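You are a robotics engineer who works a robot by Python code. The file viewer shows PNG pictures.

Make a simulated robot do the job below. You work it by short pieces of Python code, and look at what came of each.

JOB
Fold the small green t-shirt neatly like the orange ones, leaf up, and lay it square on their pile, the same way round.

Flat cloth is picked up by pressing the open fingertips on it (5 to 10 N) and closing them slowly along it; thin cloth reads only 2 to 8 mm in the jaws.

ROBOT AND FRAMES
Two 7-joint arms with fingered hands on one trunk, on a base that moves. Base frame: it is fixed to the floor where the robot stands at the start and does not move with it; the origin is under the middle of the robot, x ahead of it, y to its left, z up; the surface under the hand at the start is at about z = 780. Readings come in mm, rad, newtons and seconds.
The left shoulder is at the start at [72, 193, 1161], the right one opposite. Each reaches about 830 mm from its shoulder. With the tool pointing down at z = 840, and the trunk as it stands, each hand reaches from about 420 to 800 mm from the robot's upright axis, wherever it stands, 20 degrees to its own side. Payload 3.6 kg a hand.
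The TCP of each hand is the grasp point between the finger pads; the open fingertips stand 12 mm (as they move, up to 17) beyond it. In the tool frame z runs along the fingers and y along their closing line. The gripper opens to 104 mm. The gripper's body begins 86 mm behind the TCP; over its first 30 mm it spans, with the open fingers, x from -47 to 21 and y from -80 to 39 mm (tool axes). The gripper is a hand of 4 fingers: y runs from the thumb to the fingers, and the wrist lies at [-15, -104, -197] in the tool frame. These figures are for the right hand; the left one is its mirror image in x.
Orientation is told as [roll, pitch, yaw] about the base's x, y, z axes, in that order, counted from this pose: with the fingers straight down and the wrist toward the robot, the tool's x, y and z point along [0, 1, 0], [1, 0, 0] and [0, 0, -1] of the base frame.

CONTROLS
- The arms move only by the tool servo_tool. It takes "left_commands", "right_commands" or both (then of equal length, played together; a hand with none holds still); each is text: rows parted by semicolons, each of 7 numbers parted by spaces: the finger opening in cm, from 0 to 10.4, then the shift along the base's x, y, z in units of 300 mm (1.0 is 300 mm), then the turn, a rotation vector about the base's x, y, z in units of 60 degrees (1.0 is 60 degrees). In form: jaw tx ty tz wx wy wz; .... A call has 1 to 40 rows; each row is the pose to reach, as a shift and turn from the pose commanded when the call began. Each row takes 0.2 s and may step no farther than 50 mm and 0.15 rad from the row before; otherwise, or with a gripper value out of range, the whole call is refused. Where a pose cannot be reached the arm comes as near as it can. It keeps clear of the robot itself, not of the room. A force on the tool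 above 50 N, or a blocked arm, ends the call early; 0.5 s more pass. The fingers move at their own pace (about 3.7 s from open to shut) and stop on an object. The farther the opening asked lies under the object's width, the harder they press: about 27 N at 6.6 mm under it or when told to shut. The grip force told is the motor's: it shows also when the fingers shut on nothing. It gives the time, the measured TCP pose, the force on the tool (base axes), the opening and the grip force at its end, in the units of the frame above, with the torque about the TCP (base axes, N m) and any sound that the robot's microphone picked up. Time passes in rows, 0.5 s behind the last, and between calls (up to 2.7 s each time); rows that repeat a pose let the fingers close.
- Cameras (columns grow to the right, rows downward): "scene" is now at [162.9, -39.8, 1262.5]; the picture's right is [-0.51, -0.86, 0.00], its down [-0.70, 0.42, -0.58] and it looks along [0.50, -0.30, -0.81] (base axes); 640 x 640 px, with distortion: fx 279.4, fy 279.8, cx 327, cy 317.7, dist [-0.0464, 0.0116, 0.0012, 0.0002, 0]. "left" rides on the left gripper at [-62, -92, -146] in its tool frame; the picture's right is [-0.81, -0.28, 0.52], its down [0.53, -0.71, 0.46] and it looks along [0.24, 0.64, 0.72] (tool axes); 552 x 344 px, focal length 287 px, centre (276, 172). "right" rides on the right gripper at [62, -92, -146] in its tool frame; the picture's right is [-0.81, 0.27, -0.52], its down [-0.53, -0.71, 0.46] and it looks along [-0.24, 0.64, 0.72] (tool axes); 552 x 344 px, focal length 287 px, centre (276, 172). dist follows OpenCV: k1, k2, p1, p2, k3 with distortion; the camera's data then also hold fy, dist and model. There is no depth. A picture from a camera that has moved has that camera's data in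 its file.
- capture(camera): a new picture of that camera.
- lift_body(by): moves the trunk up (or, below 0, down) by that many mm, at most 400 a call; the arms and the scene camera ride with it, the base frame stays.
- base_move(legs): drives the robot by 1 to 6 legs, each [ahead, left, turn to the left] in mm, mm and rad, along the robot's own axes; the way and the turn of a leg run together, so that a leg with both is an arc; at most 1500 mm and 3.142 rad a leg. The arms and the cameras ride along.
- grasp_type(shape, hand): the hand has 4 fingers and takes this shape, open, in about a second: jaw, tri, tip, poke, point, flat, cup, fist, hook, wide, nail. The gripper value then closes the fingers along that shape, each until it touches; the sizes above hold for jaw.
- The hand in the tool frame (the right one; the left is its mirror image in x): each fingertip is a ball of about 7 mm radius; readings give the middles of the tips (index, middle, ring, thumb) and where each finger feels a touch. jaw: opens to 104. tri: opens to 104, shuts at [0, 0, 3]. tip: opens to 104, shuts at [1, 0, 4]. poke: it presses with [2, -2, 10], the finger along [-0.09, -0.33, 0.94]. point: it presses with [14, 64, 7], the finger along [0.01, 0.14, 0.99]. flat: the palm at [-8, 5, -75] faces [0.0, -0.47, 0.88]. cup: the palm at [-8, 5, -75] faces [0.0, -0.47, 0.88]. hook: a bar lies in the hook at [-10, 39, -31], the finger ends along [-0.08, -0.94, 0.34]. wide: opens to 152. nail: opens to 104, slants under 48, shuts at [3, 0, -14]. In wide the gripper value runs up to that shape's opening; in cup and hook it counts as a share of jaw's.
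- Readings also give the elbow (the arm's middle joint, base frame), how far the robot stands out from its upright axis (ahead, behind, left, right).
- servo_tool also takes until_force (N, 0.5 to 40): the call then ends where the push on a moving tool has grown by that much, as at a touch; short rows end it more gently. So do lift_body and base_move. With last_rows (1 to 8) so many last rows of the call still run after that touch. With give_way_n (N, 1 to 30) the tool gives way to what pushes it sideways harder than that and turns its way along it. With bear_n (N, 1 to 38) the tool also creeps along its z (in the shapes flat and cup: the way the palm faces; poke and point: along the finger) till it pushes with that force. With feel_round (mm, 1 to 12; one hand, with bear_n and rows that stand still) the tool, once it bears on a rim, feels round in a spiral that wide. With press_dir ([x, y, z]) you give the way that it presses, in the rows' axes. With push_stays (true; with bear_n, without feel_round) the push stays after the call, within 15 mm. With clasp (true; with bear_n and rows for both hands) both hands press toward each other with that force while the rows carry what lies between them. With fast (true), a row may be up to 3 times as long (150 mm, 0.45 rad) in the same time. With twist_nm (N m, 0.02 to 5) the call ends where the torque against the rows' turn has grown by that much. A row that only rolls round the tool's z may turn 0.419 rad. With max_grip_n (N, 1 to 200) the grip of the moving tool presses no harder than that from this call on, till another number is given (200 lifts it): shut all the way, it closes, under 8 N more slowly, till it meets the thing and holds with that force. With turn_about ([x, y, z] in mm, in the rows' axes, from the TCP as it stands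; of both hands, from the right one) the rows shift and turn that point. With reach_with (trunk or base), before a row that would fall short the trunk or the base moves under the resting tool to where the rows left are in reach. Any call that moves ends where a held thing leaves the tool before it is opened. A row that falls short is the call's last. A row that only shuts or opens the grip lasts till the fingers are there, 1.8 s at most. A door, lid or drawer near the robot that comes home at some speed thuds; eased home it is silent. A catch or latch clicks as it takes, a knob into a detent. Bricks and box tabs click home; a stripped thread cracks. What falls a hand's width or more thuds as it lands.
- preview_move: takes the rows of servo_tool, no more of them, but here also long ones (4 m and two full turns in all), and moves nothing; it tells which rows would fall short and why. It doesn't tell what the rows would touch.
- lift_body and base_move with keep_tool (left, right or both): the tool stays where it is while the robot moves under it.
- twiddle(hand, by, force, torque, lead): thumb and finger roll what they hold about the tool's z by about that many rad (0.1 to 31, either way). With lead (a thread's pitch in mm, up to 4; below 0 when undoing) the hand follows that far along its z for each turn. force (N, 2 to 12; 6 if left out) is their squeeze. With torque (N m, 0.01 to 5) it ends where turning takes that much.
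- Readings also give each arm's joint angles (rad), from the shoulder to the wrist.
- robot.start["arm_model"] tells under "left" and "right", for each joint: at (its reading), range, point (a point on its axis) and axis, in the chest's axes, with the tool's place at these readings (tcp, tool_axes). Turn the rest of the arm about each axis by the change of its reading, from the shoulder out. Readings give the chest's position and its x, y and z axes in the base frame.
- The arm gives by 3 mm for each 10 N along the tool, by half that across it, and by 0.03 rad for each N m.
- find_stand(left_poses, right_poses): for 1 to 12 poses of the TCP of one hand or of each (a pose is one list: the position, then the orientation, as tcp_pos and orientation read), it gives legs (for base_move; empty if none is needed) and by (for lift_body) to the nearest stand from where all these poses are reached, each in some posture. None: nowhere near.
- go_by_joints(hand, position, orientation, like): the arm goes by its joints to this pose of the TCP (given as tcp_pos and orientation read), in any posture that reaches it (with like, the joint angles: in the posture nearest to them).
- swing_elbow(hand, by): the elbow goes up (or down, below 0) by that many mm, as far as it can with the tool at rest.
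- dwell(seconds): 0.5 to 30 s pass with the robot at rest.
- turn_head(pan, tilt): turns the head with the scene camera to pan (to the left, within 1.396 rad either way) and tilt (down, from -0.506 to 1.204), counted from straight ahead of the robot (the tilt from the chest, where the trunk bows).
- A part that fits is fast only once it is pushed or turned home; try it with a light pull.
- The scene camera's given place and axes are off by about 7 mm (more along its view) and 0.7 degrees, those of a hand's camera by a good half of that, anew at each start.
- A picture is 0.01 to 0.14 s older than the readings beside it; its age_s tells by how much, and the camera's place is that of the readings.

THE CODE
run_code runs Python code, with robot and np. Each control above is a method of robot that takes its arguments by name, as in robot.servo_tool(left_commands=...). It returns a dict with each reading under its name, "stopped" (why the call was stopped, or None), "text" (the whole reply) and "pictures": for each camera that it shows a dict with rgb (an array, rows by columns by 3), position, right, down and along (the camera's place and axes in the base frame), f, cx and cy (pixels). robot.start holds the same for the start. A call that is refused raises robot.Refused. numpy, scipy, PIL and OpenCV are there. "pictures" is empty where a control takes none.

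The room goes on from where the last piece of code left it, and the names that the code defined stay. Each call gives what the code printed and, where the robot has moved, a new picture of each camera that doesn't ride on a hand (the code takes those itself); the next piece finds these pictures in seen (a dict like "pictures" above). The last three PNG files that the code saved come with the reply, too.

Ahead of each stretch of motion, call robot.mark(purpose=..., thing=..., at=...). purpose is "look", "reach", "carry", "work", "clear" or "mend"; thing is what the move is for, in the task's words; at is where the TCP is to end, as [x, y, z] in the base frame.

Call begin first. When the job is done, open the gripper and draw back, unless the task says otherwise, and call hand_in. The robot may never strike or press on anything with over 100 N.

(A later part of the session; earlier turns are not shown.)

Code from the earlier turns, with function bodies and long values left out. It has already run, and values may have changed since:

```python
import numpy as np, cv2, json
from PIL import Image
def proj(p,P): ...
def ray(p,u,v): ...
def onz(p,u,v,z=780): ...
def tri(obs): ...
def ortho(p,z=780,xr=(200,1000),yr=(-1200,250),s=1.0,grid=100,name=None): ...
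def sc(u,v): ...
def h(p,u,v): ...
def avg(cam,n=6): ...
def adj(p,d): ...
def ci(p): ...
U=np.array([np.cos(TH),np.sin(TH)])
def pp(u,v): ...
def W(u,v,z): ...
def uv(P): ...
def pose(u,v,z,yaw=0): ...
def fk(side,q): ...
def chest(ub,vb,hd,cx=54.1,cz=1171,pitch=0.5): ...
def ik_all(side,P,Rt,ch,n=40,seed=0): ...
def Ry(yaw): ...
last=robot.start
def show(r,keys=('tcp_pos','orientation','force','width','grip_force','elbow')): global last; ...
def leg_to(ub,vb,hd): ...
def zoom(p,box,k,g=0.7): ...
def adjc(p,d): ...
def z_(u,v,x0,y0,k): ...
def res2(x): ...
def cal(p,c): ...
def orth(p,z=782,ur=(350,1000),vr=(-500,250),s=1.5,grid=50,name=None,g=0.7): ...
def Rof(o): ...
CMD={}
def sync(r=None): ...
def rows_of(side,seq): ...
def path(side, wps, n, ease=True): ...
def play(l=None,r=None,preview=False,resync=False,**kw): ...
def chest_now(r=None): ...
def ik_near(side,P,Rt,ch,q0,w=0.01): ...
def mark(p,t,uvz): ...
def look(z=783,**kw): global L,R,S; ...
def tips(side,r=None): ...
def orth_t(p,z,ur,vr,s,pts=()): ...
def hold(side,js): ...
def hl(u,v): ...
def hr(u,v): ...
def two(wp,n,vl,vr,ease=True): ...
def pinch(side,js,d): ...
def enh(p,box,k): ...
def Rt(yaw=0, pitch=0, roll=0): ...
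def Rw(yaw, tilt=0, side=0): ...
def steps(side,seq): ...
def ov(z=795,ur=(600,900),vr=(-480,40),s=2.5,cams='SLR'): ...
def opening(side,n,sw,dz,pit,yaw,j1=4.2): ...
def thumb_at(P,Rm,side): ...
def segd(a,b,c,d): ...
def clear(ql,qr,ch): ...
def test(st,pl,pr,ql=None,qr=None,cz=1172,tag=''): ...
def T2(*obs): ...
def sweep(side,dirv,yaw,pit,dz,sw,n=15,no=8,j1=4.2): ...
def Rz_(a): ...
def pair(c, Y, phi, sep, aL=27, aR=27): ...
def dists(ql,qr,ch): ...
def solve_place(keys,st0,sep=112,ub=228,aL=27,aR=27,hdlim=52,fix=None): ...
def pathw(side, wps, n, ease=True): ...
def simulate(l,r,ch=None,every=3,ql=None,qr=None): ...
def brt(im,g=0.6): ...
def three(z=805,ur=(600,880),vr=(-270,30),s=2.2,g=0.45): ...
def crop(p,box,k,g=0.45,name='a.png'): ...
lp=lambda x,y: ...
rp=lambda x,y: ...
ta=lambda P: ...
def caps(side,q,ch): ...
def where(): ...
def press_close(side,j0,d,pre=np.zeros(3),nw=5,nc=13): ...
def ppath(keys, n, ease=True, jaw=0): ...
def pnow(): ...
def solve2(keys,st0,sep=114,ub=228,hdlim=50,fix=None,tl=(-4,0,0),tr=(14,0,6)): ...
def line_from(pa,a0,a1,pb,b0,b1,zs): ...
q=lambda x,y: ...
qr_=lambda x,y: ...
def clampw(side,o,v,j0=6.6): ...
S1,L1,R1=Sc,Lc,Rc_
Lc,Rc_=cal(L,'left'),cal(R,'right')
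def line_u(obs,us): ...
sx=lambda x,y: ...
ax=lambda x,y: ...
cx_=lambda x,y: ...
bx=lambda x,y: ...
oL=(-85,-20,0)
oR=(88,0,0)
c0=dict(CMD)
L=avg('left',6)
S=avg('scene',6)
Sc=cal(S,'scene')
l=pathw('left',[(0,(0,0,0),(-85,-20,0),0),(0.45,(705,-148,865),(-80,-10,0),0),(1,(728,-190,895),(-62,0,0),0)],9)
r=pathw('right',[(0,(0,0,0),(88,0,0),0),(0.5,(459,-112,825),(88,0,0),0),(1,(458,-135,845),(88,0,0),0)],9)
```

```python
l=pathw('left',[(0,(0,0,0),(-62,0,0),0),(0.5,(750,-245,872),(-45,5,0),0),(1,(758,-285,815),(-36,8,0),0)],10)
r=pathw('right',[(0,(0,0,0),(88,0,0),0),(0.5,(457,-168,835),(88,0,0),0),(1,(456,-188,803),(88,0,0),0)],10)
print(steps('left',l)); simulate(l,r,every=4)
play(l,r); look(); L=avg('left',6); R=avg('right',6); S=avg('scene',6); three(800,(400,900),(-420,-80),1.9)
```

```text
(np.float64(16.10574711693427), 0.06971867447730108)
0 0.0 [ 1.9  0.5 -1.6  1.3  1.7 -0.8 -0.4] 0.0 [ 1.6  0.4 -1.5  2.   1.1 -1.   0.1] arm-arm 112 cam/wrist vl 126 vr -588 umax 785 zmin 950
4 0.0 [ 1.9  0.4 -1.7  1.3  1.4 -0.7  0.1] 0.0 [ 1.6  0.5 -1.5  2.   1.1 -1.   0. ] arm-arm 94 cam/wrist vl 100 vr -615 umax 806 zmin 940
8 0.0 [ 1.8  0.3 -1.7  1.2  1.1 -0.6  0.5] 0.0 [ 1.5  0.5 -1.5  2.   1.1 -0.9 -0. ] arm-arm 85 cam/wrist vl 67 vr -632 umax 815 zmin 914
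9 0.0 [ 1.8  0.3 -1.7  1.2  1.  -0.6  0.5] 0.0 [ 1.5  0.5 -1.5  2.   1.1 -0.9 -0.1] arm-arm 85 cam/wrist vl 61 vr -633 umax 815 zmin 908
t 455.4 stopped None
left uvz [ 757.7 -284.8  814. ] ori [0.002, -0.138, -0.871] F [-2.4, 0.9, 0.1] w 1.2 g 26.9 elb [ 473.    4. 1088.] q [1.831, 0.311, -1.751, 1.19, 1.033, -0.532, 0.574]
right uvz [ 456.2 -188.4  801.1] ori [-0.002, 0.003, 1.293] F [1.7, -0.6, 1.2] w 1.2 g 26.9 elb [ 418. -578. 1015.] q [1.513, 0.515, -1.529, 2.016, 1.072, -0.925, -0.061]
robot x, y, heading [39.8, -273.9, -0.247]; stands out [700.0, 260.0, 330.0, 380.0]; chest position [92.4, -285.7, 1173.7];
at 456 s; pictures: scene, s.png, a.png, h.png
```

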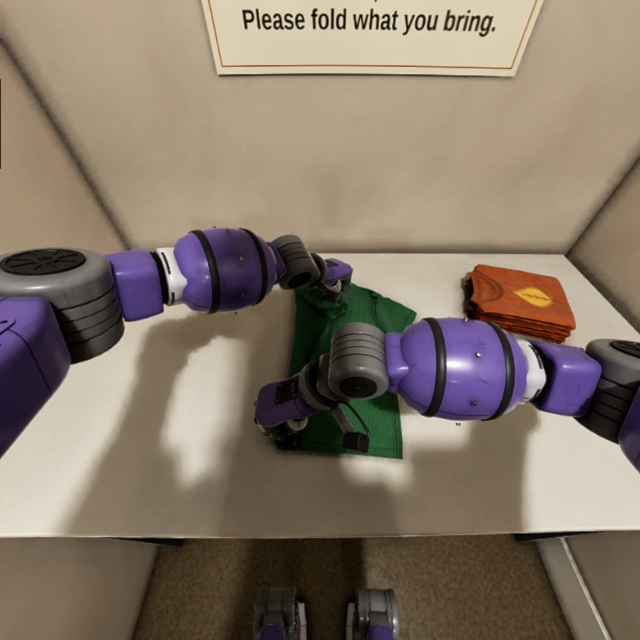

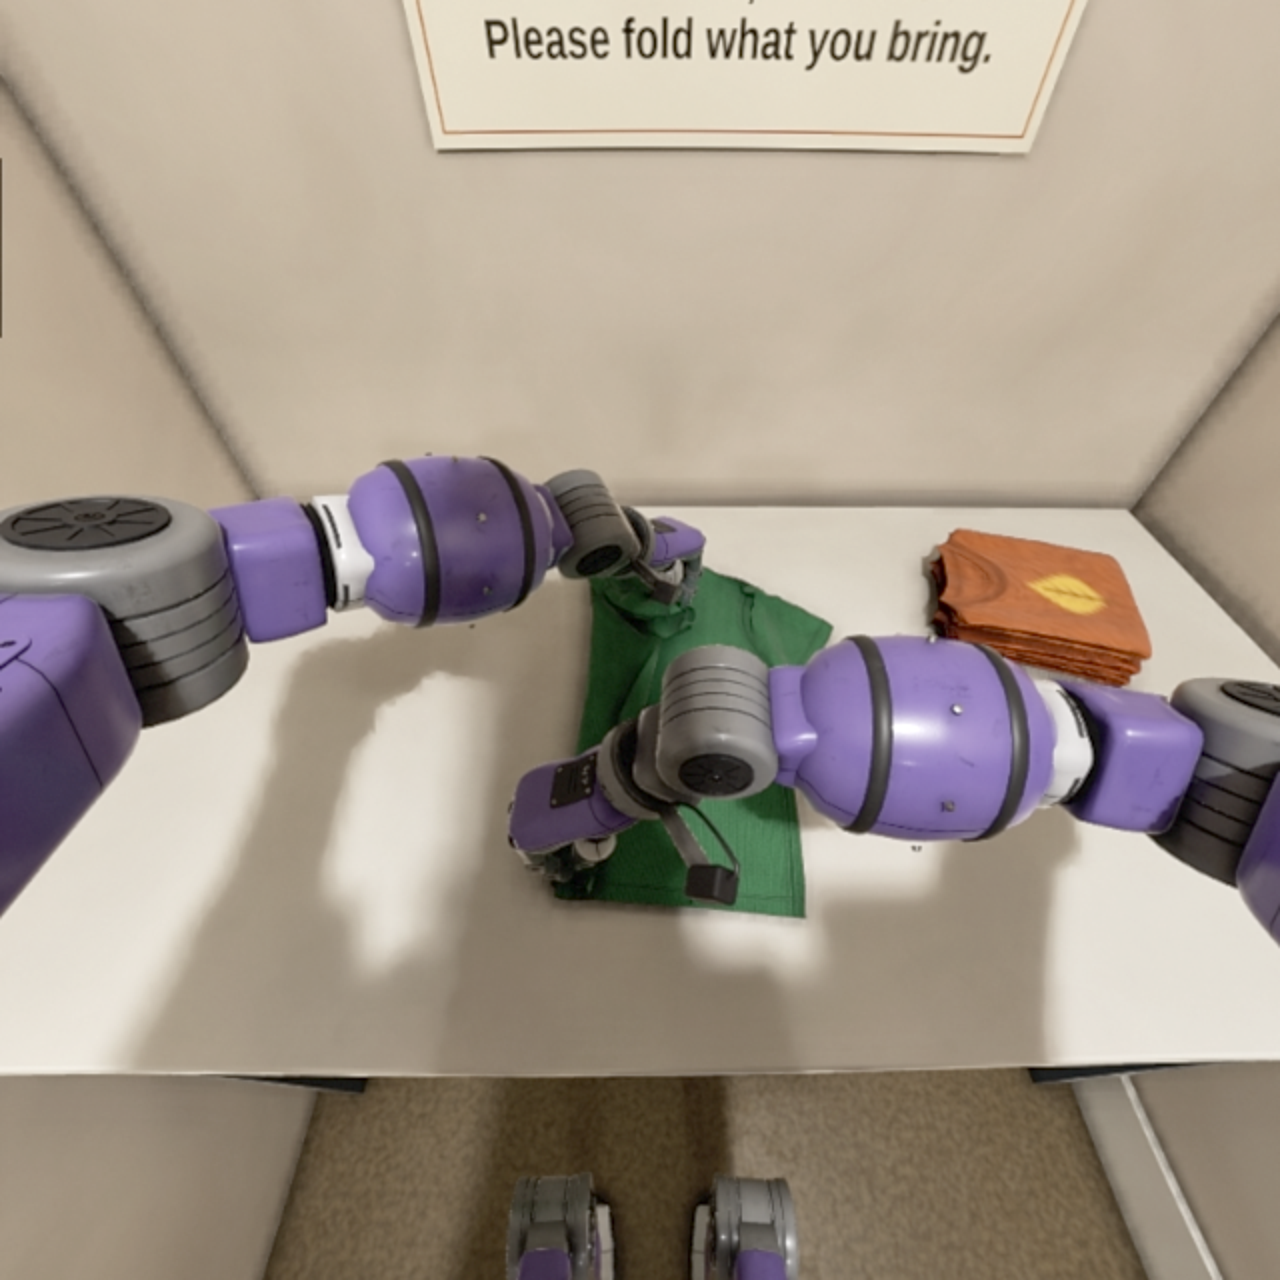

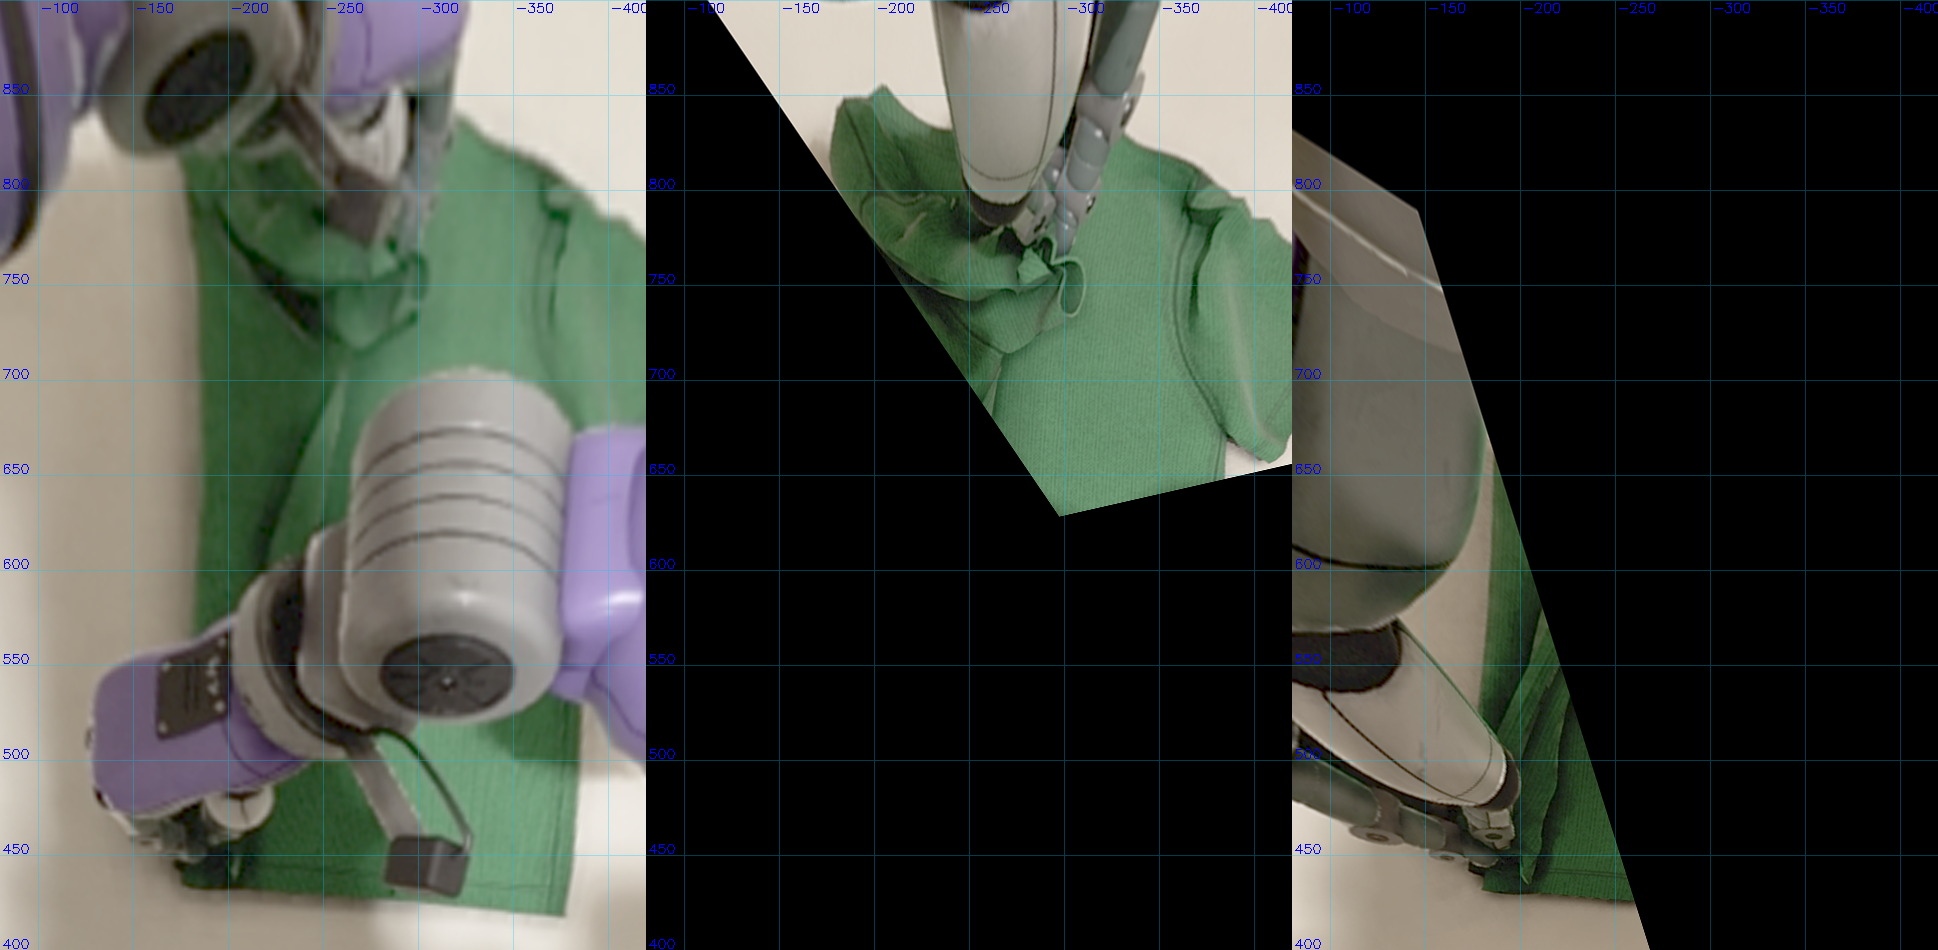

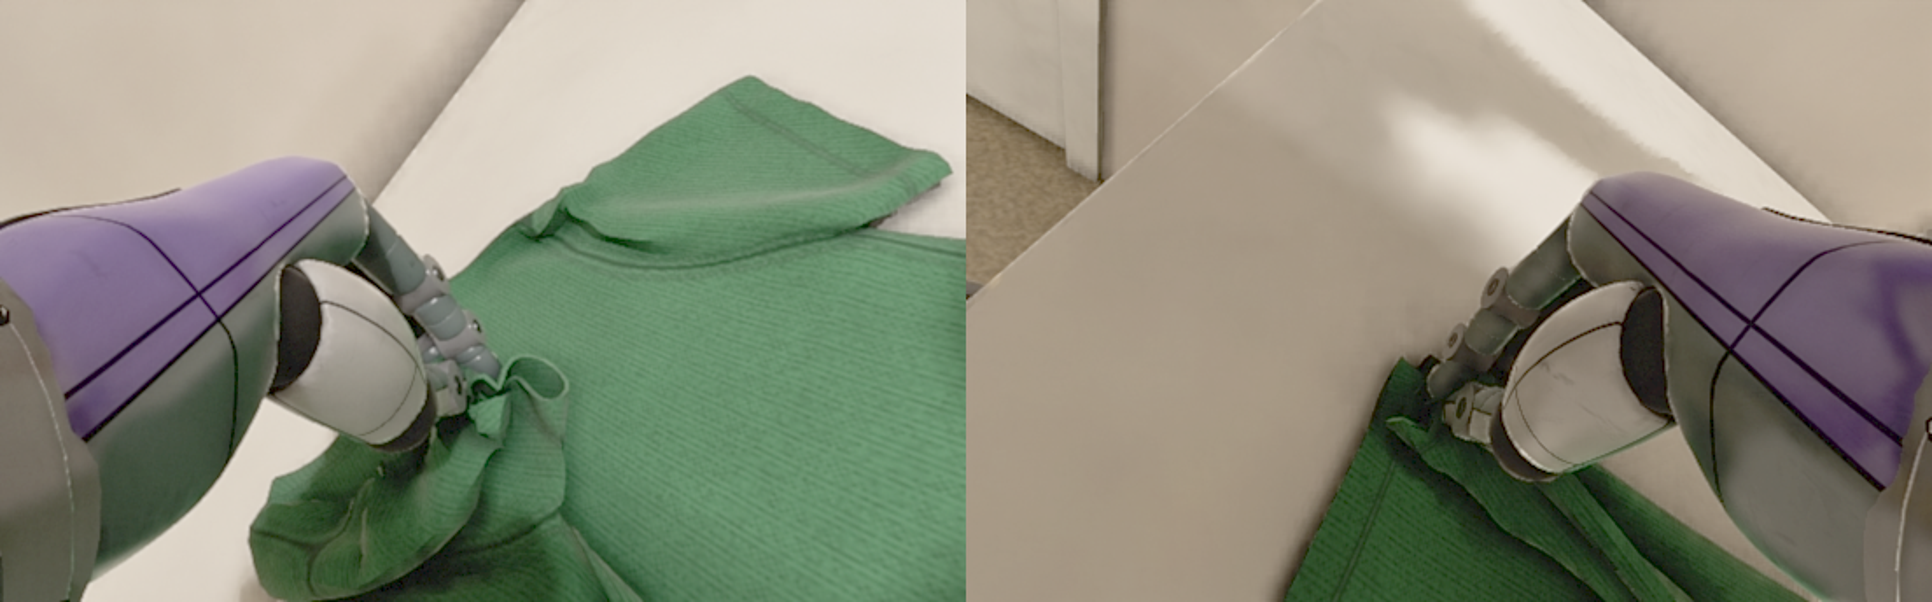

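```python
mark('mend','green t-shirt, open the left side out again',(700,-35,806))
l=pathw('left',[(0,(0,0,0),(-36,8,0),0),(0.3,(728,-225,868),(-28,5,0),0),(0.62,(706,-125,880),(-10,3,0),0),(1,(700,-36,806),(15,0,0),0)],18)
r=pathw('right',[(0,(0,0,0),(88,0,0),0),(0.35,(457,-165,838),(88,0,0),0),(0.65,(458,-125,840),(88,-5,0),0),(1,(459,-92,802),(88,-15,0),0)],18)
print(steps('left',l)); simulate(l,r,every=4)
pv=robot.preview_move(left_commands=rows_of('left',l),right_commands=rows_of('right',r))['text']; print(pv)
if pv.startswith('every'): play(l,r); look(); L=avg('left',6); R=avg('right',6); S=avg('scene',6); three(795,(400,900),(-330,30),1.75)
```

```text
(np.float64(24.25258976208727), 0.07668981387245835)
0 0.0 [ 1.8  0.3 -1.7  1.2  1.  -0.6  0.6] 0.0 [ 1.5  0.5 -1.5  2.   1.1 -0.9 -0.1] arm-arm 81 cam/wrist vl 67 vr -632 umax 811 zmin 913
4 0.0 [ 1.9  0.5 -1.7  1.5  1.  -0.7  0.8] 0.0 [ 1.6  0.5 -1.5  2.   1.1 -1.  -0. ] arm-arm 66 cam/fore vl 111 vr -622 umax 791 zmin 938
8 0.0 [ 1.9  0.7 -1.7  1.7  0.9 -0.9  1. ] 0.0 [ 1.6  0.4 -1.5  2.   1.1 -1.   0. ] arm-arm 55 cam/fore vl 168 vr -588 umax 769 zmin 947
12 0.0 [ 1.9  0.8 -1.7  1.8  0.8 -1.   1.2] 0.0 [ 1.6  0.2 -1.5  1.8  1.1 -1.1  0.1] arm-arm 57 cam/fore vl 199 vr -534 umax 758 zmin 948
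16 0.0 [ 1.8  0.8 -1.7  1.7  0.7 -1.1  1.4] 0.0 [ 1.6  0.1 -1.6  1.7  1.1 -1.2  0.1] arm-arm 45 fore/wrist vl 201 vr -496 umax 752 zmin 921
17 0.0 [ 1.8  0.8 -1.7  1.7  0.7 -1.1  1.4] 0.0 [ 1.6  0.  -1.6  1.7  1.1 -1.2  0.1] arm-arm 42 fore/wrist vl 200 vr -496 umax 751 zmin 911
every row is in reach
left fingertips at the last pose, as now bent (base frame): [[676.0, -208.0, 802.0], [685.0, -192.0, 798.0], [673.0, -175.0, 804.0], [674.0, -196.0, 807.0]]
right fingertips at the last pose, as now bent (base frame): [[417.0, -193.0, 794.0], [435.0, -195.0, 793.0], [450.0, -205.0, 798.0], [424.0, -202.0, 800.0]]
t 459.8 stopped None
left uvz [699.8 -36.4 805.5] ori [-0.002, 0.005, 0.019] F [-0.5, -0.7, 0.5] w 0.9 g 27.0 elb [ 402.  145. 1098.] q [1.801, 0.82, -1.71, 1.658, 0.679, -1.072, 1.428]
right uvz [458.5 -93.2 799.3] ori [0.004, 0.267, 1.292] F [-0.3, -0.1, -0.7] w 1.2 g 27.2 elb [ 458. -432. 1030.] q [1.63, 0.037, -1.593, 1.649, 1.101, -1.19, 0.087]
robot x, y, heading [39.8, -273.9, -0.247]; stands out [640.0, 260.0, 470.0, 260.0]; chest position [92.6, -285.8, 1173.1];
at 460 s; pictures: scene, s.png, a.png, h.png
```

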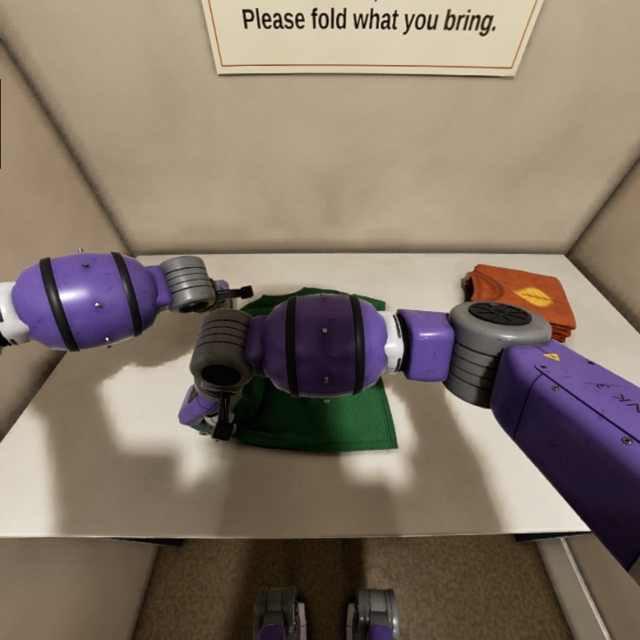

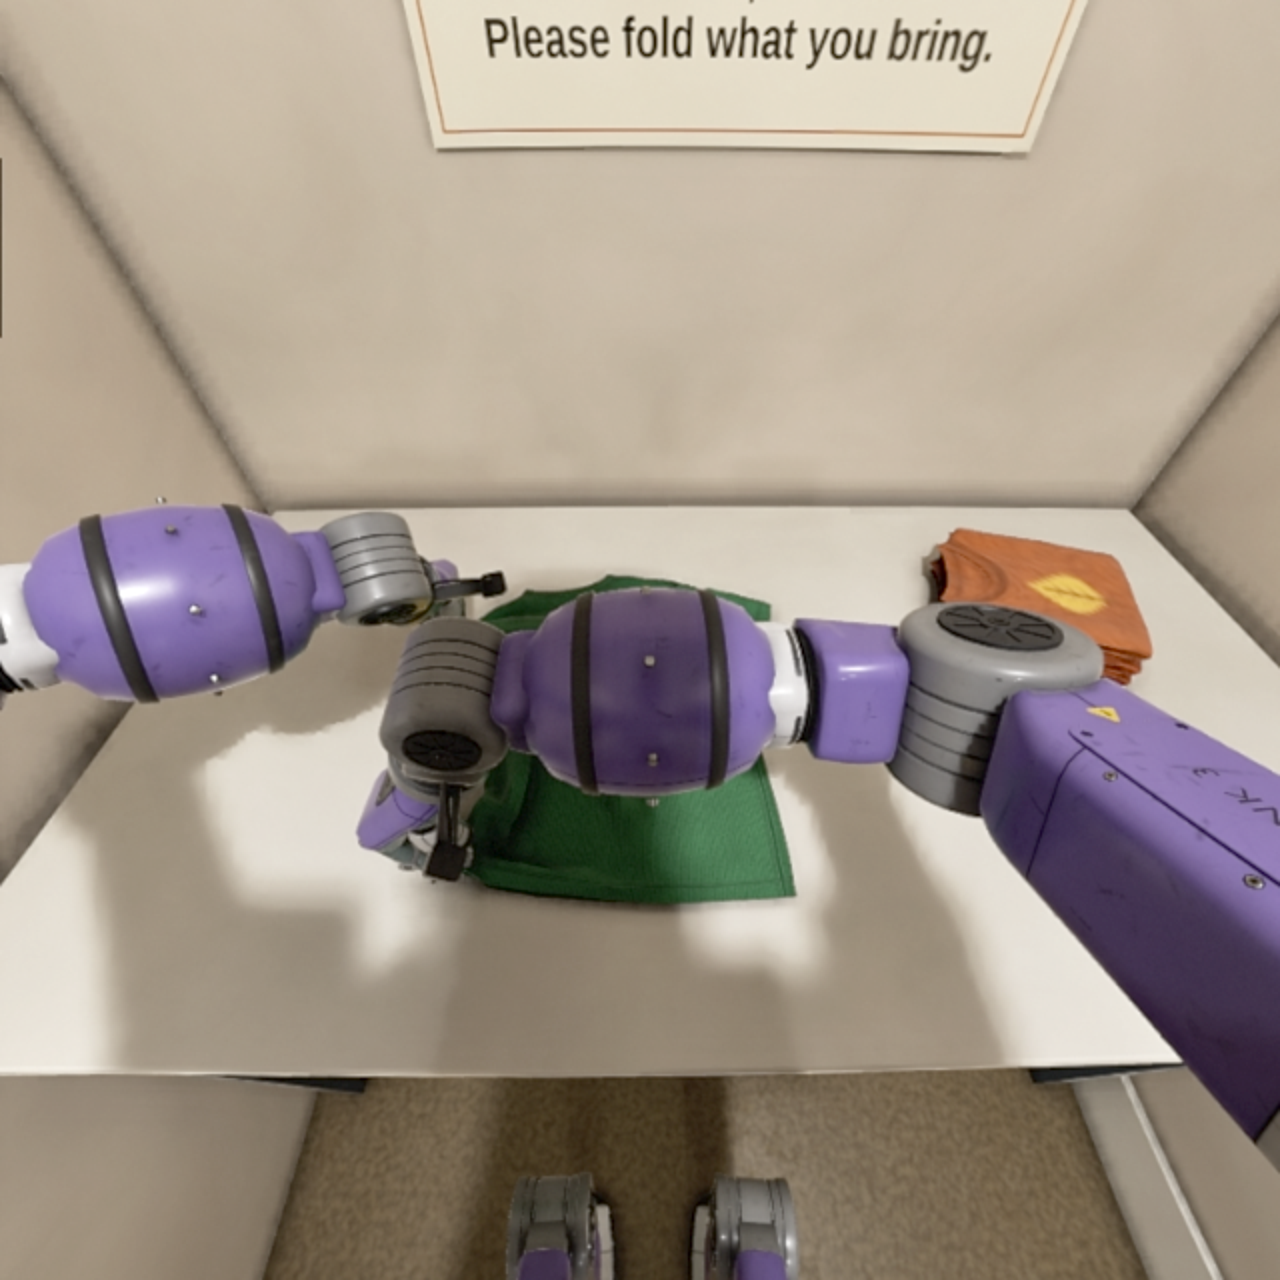

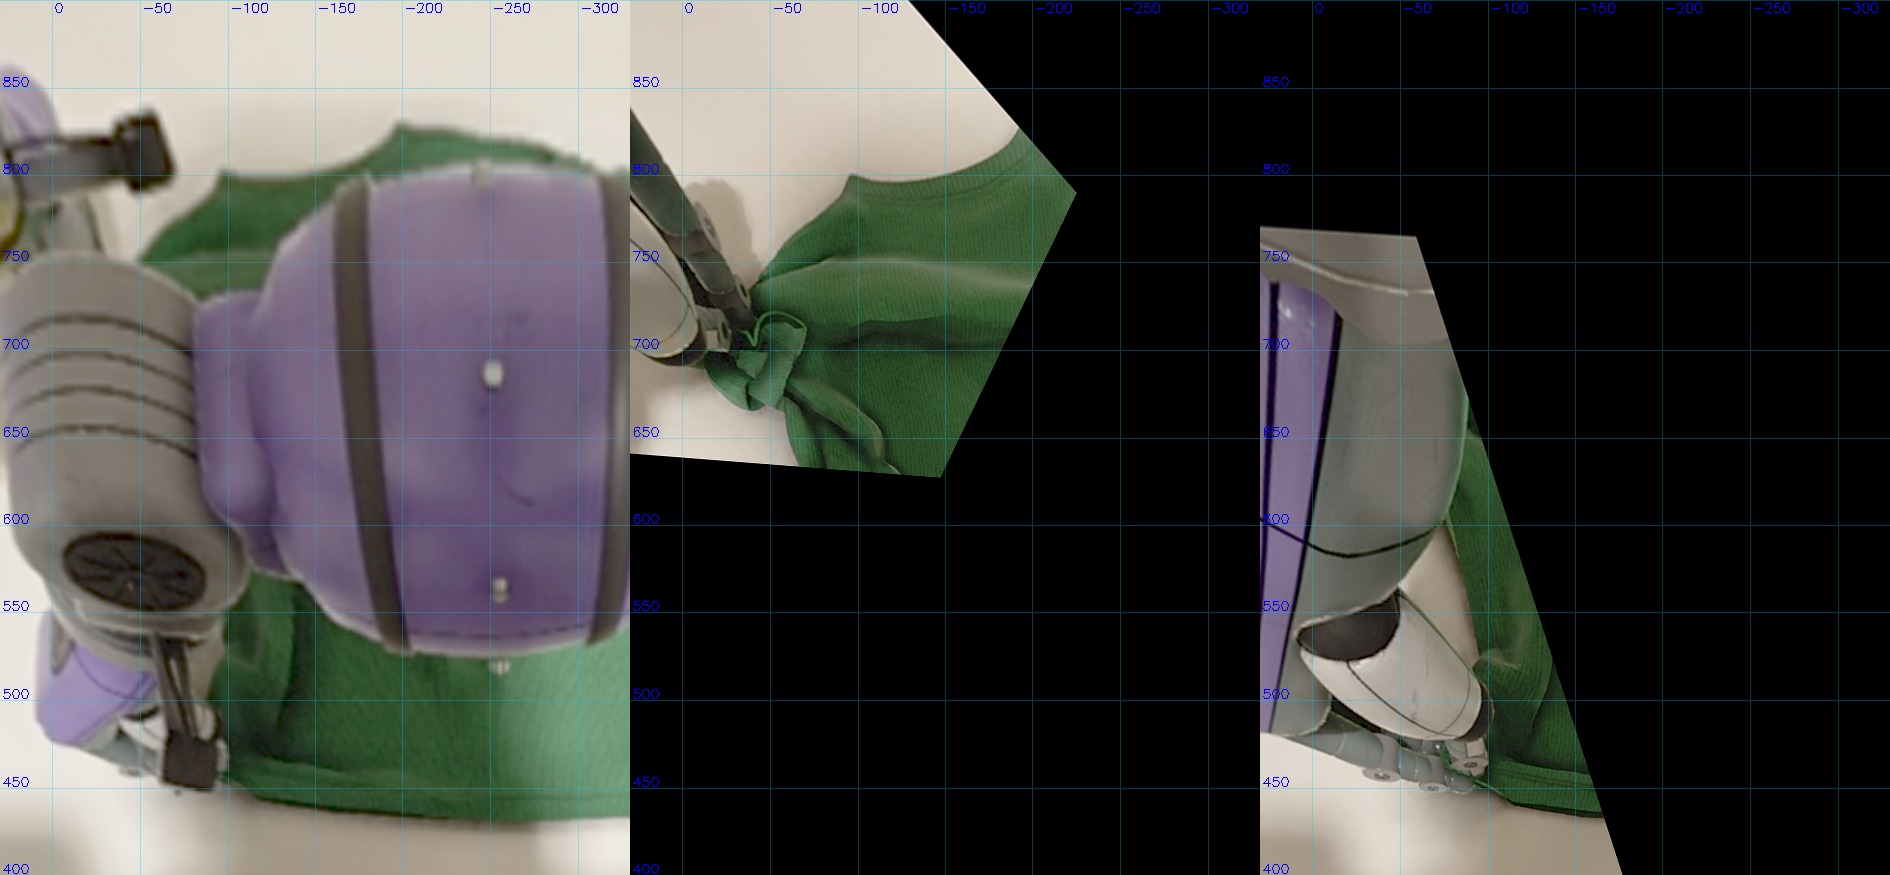

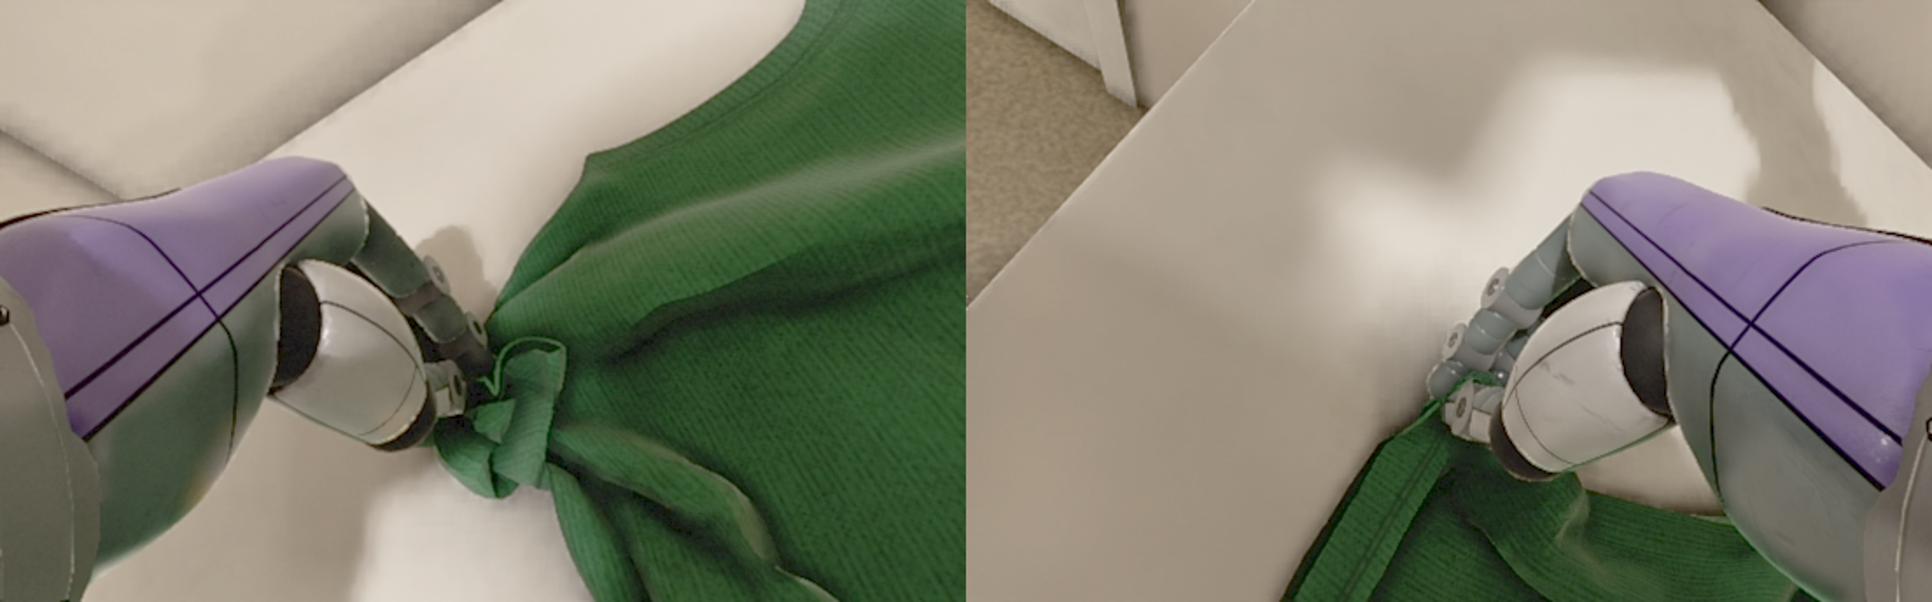

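```python
mark('mend','green t-shirt, unwind the left sleeve',(735,-60,885))
n=26
l=pathw('left',[(0,(0,0,0),(15,0,0),0),(0.3,(712,-48,860),(-15,-4,0),0),(1,(735,-62,888),(-125,-22,0),0)],n,ease=False)
r=pathw('right',[(0,(0,0,0),(88,-15,0),0.5),(0.28,(459,-78,797),(88,-5,0),4.0),(0.36,(459,-68,800),(88,-5,0),4.2),(0.5,(462,-80,860),(85,0,0),4.2),(1,(640,-380,905),(40,10,0),4.2)],n,ease=False)
print(steps('left',l),steps('right',r)); simulate(l,r,every=4)
pv=robot.preview_move(left_commands=rows_of('left',l),right_commands=rows_of('right',r))['text']; print(pv)
if pv.startswith('every'):
    play(l,r); look(); S=avg('scene',8); Image.fromarray(orth(cal(S,'scene'),786,(330,930),(-500,120),1.8,g=0.45)).save('a.png')
```

```text
(np.float64(8.94339288754539), 0.13277199417425808) (np.float64(44.08384716168059), 0.09406322185734427)
0 0.0 [ 1.8  0.8 -1.7  1.7  0.7 -1.   1.4] 0.0 [ 1.6  0.1 -1.6  1.7  1.1 -1.2  0.1] arm-arm 54 fore/wrist vl 203 vr -496 umax 754 zmin 917
4 0.0 [ 1.9  0.9 -1.7  1.6  0.9 -0.9  1. ] 0.0 [ 1.6  0.1 -1.6  1.7  1.  -1.   0.1] arm-arm 78 cam/fore vl 210 vr -511 umax 763 zmin 909
8 0.0 [ 2.   0.9 -1.7  1.5  1.3 -0.8  0.4] 0.0 [ 1.6  0.1 -1.6  1.7  1.  -1.   0.1] arm-arm 87 cam/fore vl 208 vr -500 umax 772 zmin 910
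12 0.0 [ 1.9  0.8 -1.6  1.3  1.6 -0.9 -0.2] 0.0 [ 1.6  0.2 -1.5  1.9  1.  -1.1  0.2] arm-arm 111 cam/palm vl 192 vr -528 umax 779 zmin 965
16 0.0 [ 1.9  0.7 -1.5  1.1  1.8 -1.1 -0.7] 0.0 [ 1.6  0.3 -1.4  2.   1.  -1.1  0.3] arm-arm 140 cam/palm vl 159 vr -584 umax 785 zmin 977
20 0.0 [ 1.9  0.5 -1.5  0.8  1.9 -1.4 -1.3] 0.0 [ 1.6  0.6 -1.3  2.1  1.  -1.   0.3] arm-arm 151 fing/fing vl 113 vr -667 umax 799 zmin 989
24 0.0 [ 2.   0.4 -1.6  0.7  1.8 -1.5 -1.8] 0.0 [ 1.5  0.9 -1.2  2.   1.  -0.9  0.3] arm-arm 185 fing/fing vl 73 vr -737 umax 815 zmin 996
25 0.0 [ 2.   0.3 -1.6  0.7  1.8 -1.6 -1.9] 0.0 [ 1.5  1.  -1.2  2.   1.1 -0.8  0.3] arm-arm 215 fing/fing vl 69 vr -748 umax 815 zmin 996
every row is in reach
left fingertips at the last pose, as now bent (base frame): [[692.0, -235.0, 882.0], [697.0, -252.0, 875.0], [715.0, -259.0, 885.0], [699.0, -245.0, 888.0]]
right fingertips at the last pose, as now bent (base frame): [[533.0, -514.0, 900.0], [543.0, -528.0, 900.0], [544.0, -547.0, 902.0], [530.0, -525.0, 902.0]]
t 465.5 stopped None
left uvz [734.9 -61.9 887.4] ori [-0.002, 0.384, -2.428] F [-0.6, -0.3, -0.1] w 0.9 g 27.0 elb [ 480.   14. 1136.] q [1.977, 0.342, -1.574, 0.665, 1.796, -1.559, -1.868]
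right uvz [ 639.7 -381.4  902.9] ori [0.004, -0.173, 0.459] F [0.1, 0.6, -0.2] w 40.6 g 0.0 elb [ 349. -694. 1075.] q [1.543, 0.984, -1.192, 1.969, 1.072, -0.82, 0.297]
robot x, y, heading [39.8, -273.9, -0.247]; stands out [700.0, 260.0, 330.0, 510.0]; chest position [92.6, -285.9, 1172.8];
at 466 s; pictures: scene, h.png, s.png, a.png
```

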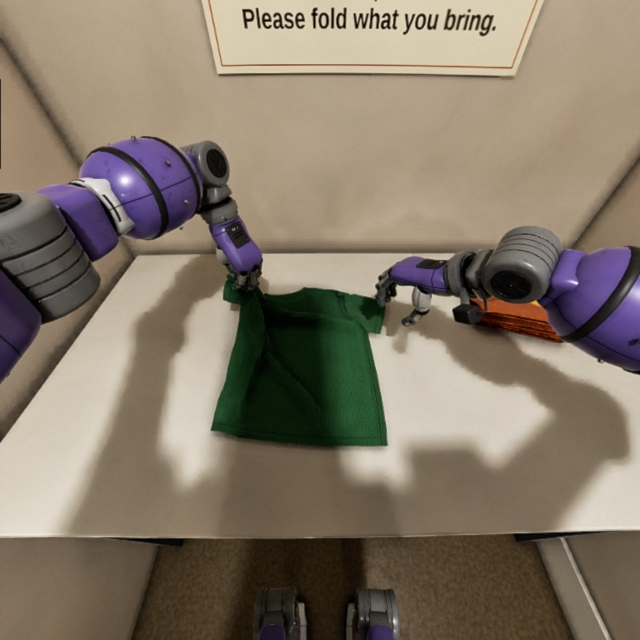

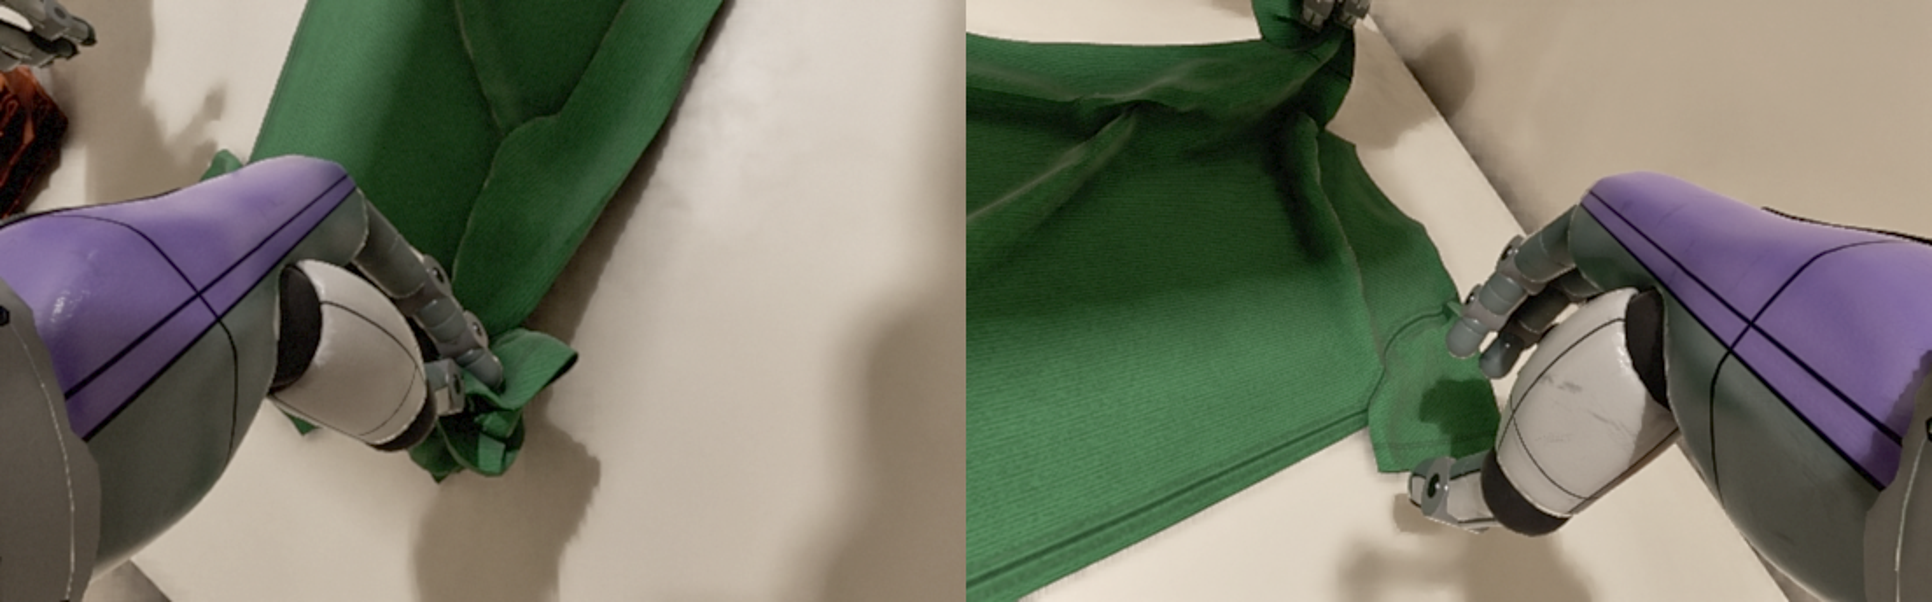

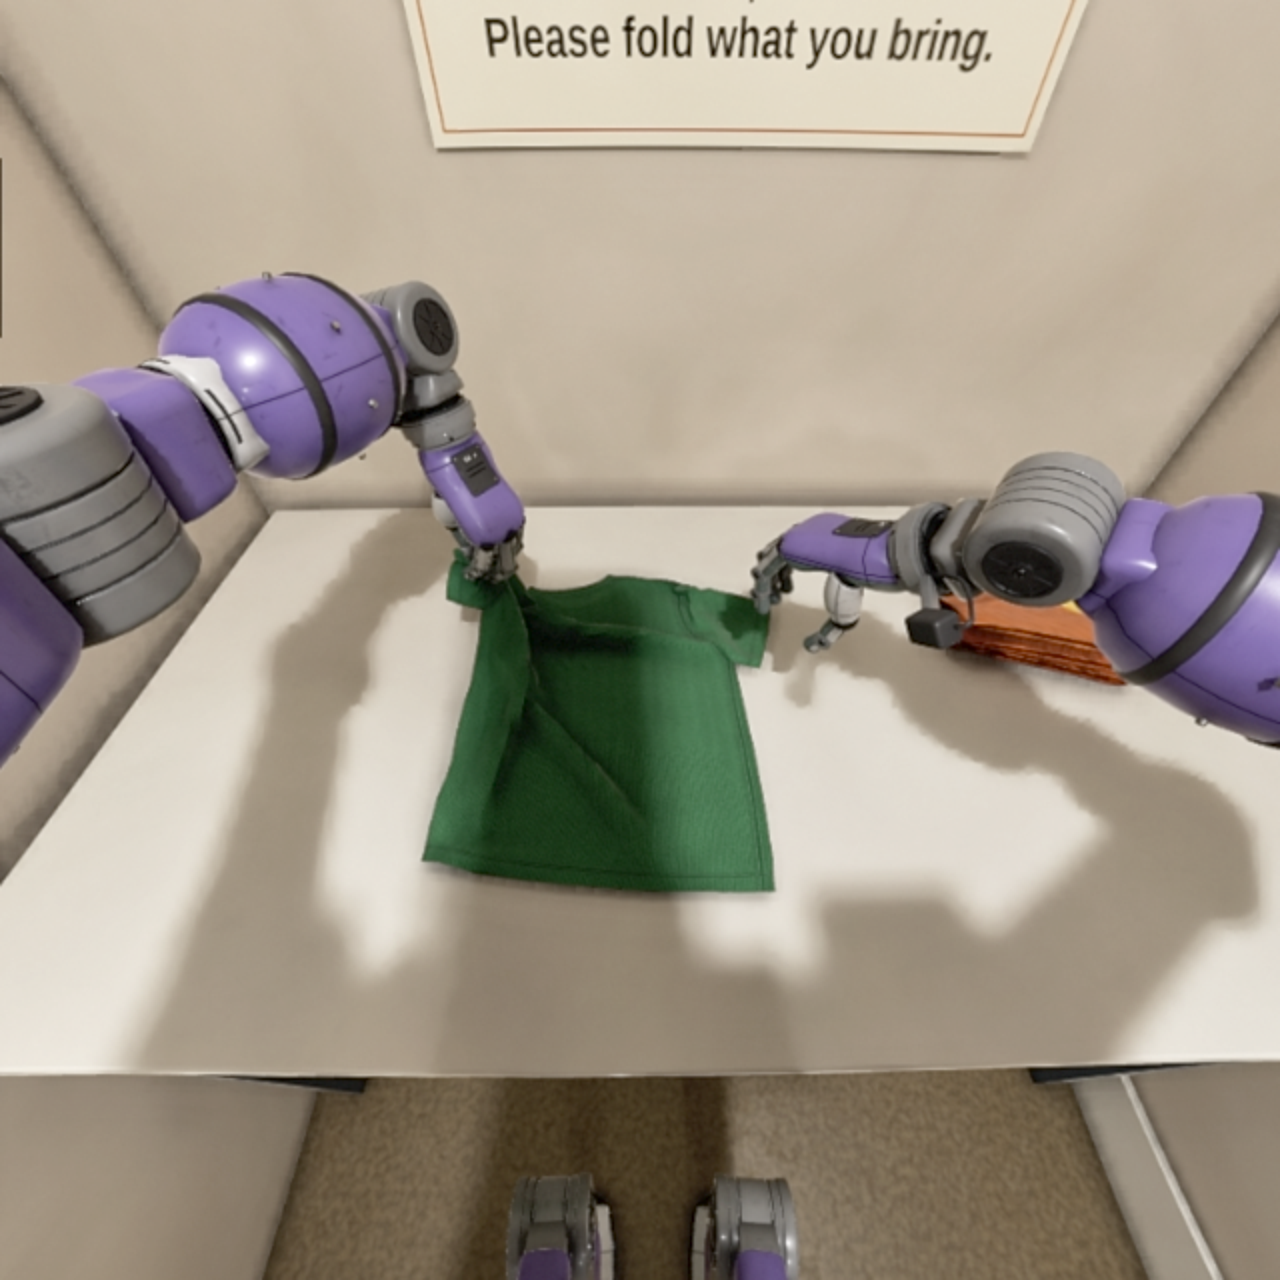

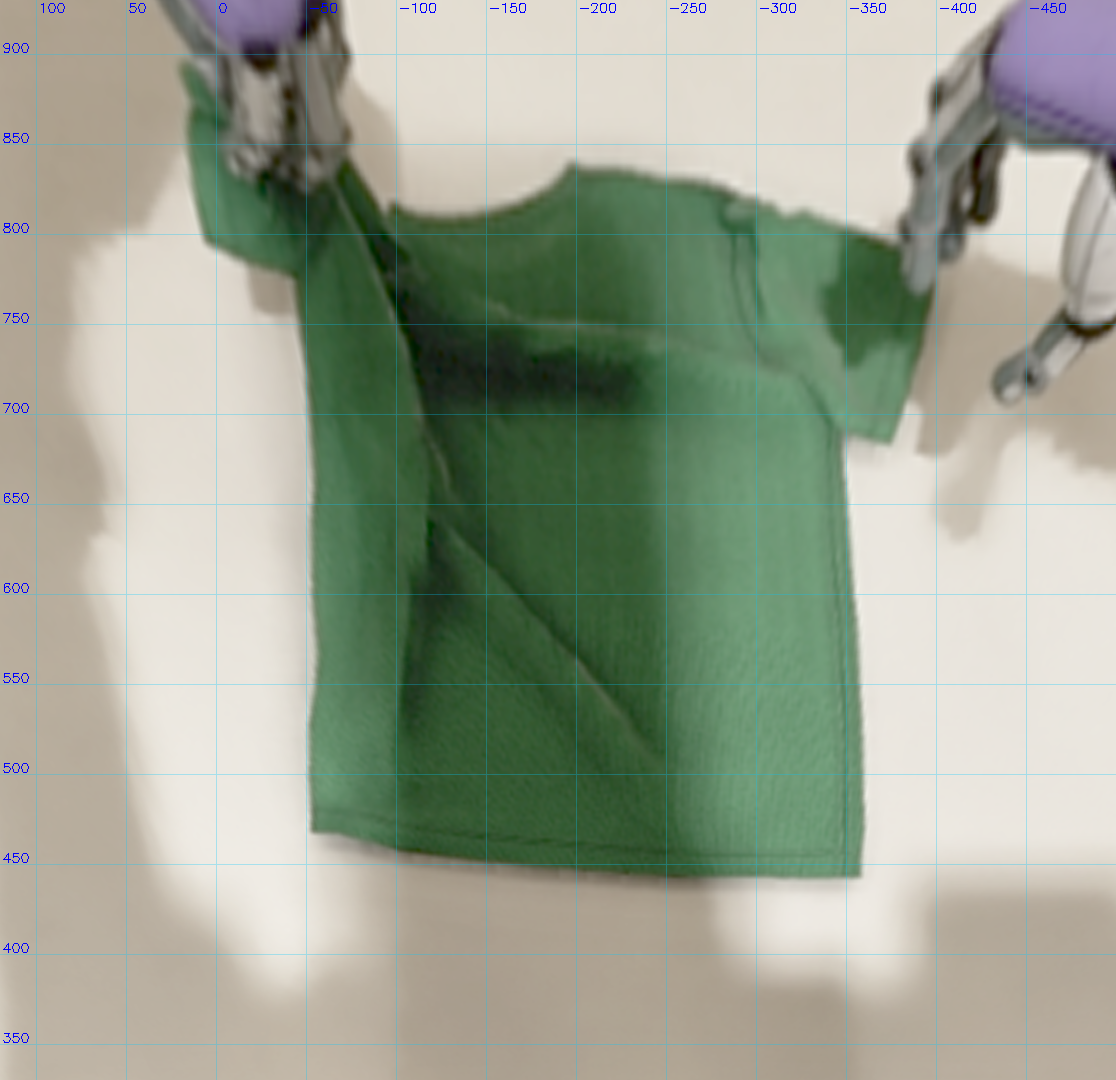

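```python
mark('mend','green t-shirt, draw the top straight again',(775,-478,793))
r=pathw('right',[(0,(0,0,0),(40,10,0),4.2),(0.65,(752,-368,840),(28,2,0),3.0),(1,(762,-366,799),(25,0,0),2.6)],9)
play(None,r)
play(None,hold('right',[2.6]*4),bear_n=3.5); z0=last['right_tcp_pos'][2]; print(z0)
CMD['right']=(np.array(last['right_tcp_pos'],float),CMD['right'][1])
n=14
r=pathw('right',[(0,(0,0,0),(25,0,0),2.6),(1,(776,-476,z0-0.6),(20,0,0),2.6)],n)
l=pathw('left',[(0,(0,0,0),(-125,-22,0),0),(0.5,(722,-85,845),(-125,-22,0),0),(1,(708,-116,807),(-125,-20,0),0)],n)
simulate(l,r,every=6)
play(l,r); look(); S=avg('scene',8); Image.fromarray(orth(cal(S,'scene'),786,(330,930),(-560,60),1.8,g=0.45)).save('a.png')
```

```text
t 467.7 stopped None
left uvz [734.8 -62.  887.3] ori [-0.002, 0.384, -2.424] F [-1.0, -0.1, 0.1] w 0.9 g 27.4 elb [ 480.   14. 1135.] q [1.977, 0.342, -1.574, 0.667, 1.796, -1.559, -1.864]
right uvz [ 761.7 -366.8  796.3] ori [0.002, 0.003, 0.195] F [-0.1, 0.4, -0.3] w 24.6 g 0.1 elb [ 431. -576. 1036.] q [1.58, 0.508, -1.271, 1.206, 0.99, -0.84, 0.286]
robot x, y, heading [39.8, -273.9, -0.247]; stands out [720.0, 260.0, 330.0, 390.0]; chest position [92.7, -285.9, 1172.7]; 
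t 468.8 stopped None
left uvz [734.6 -61.9 887.4] ori [-0.002, 0.384, -2.424] F [-1.0, -0.2, 0.1] w 0.9 g 27.0 elb [ 480.   14. 1135.] q [1.977, 0.342, -1.574, 0.665, 1.796, -1.559, -1.864]
right uvz [ 761.7 -366.5  793.3] ori [0.0, 0.0, 0.195] F [0.4, -0.5, 4.5] w 25.2 g 0.0 elb [ 431. -575. 1035.] q [1.574, 0.504, -1.271, 1.201, 0.983, -0.831, 0.286]
robot x, y, heading [39.8, -273.9, -0.247]; stands out [720.0, 260.0, 330.0, 390.0]; chest position [92.3, -285.7, 1172.7]; 
793.3
0 0.0 [ 2.   0.3 -1.6  0.7  1.8 -1.6 -1.9] 0.0 [ 1.6  0.5 -1.3  1.2  1.  -0.8  0.3] arm-arm 211 fing/cam vl 69 vr -633 umax 820 zmin 899
6 0.0 [ 1.9  0.3 -1.6  0.8  1.8 -1.5 -1.8] 0.0 [ 1.6  0.6 -1.2  1.2  1.1 -0.8  0.2] arm-arm 231 palm/cam vl 70 vr -653 umax 827 zmin 898
12 0.0 [ 1.8  0.3 -1.6  0.8  1.8 -1.4 -1.8] 0.0 [ 1.6  0.6 -1.2  1.1  1.1 -0.8  0.1] arm-arm 252 palm/cam vl 60 vr -667 umax 833 zmin 898
13 0.0 [ 1.8  0.3 -1.6  0.8  1.8 -1.4 -1.8] 0.0 [ 1.6  0.6 -1.2  1.1  1.1 -0.8  0.1] arm-arm 254 palm/cam vl 58 vr -668 umax 834 zmin 898
t 471.9 stopped None
left uvz [ 707.3 -115.7  806.5] ori [-0.002, 0.354, -2.424] F [-1.0, -0.3, 0.2] w 0.9 g 27.4 elb [ 476.    3. 1094.] q [1.847, 0.311, -1.613, 0.775, 1.792, -1.391, -1.759]
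right uvz [ 776.3 -474.6  793.2] ori [0.002, -0.005, 0.112] F [0.3, 2.0, 4.4] w 27.0 g 0.0 elb [ 412. -613. 1040.] q [1.55, 0.635, -1.189, 1.098, 1.138, -0.784, 0.072]
robot x, y, heading [39.8, -273.9, -0.247]; stands out [740.0, 260.0, 320.0, 430.0]; chest position [92.2, -285.4, 1172.7];
at 472 s; pictures: scene, h.png, s.png, a.png
```

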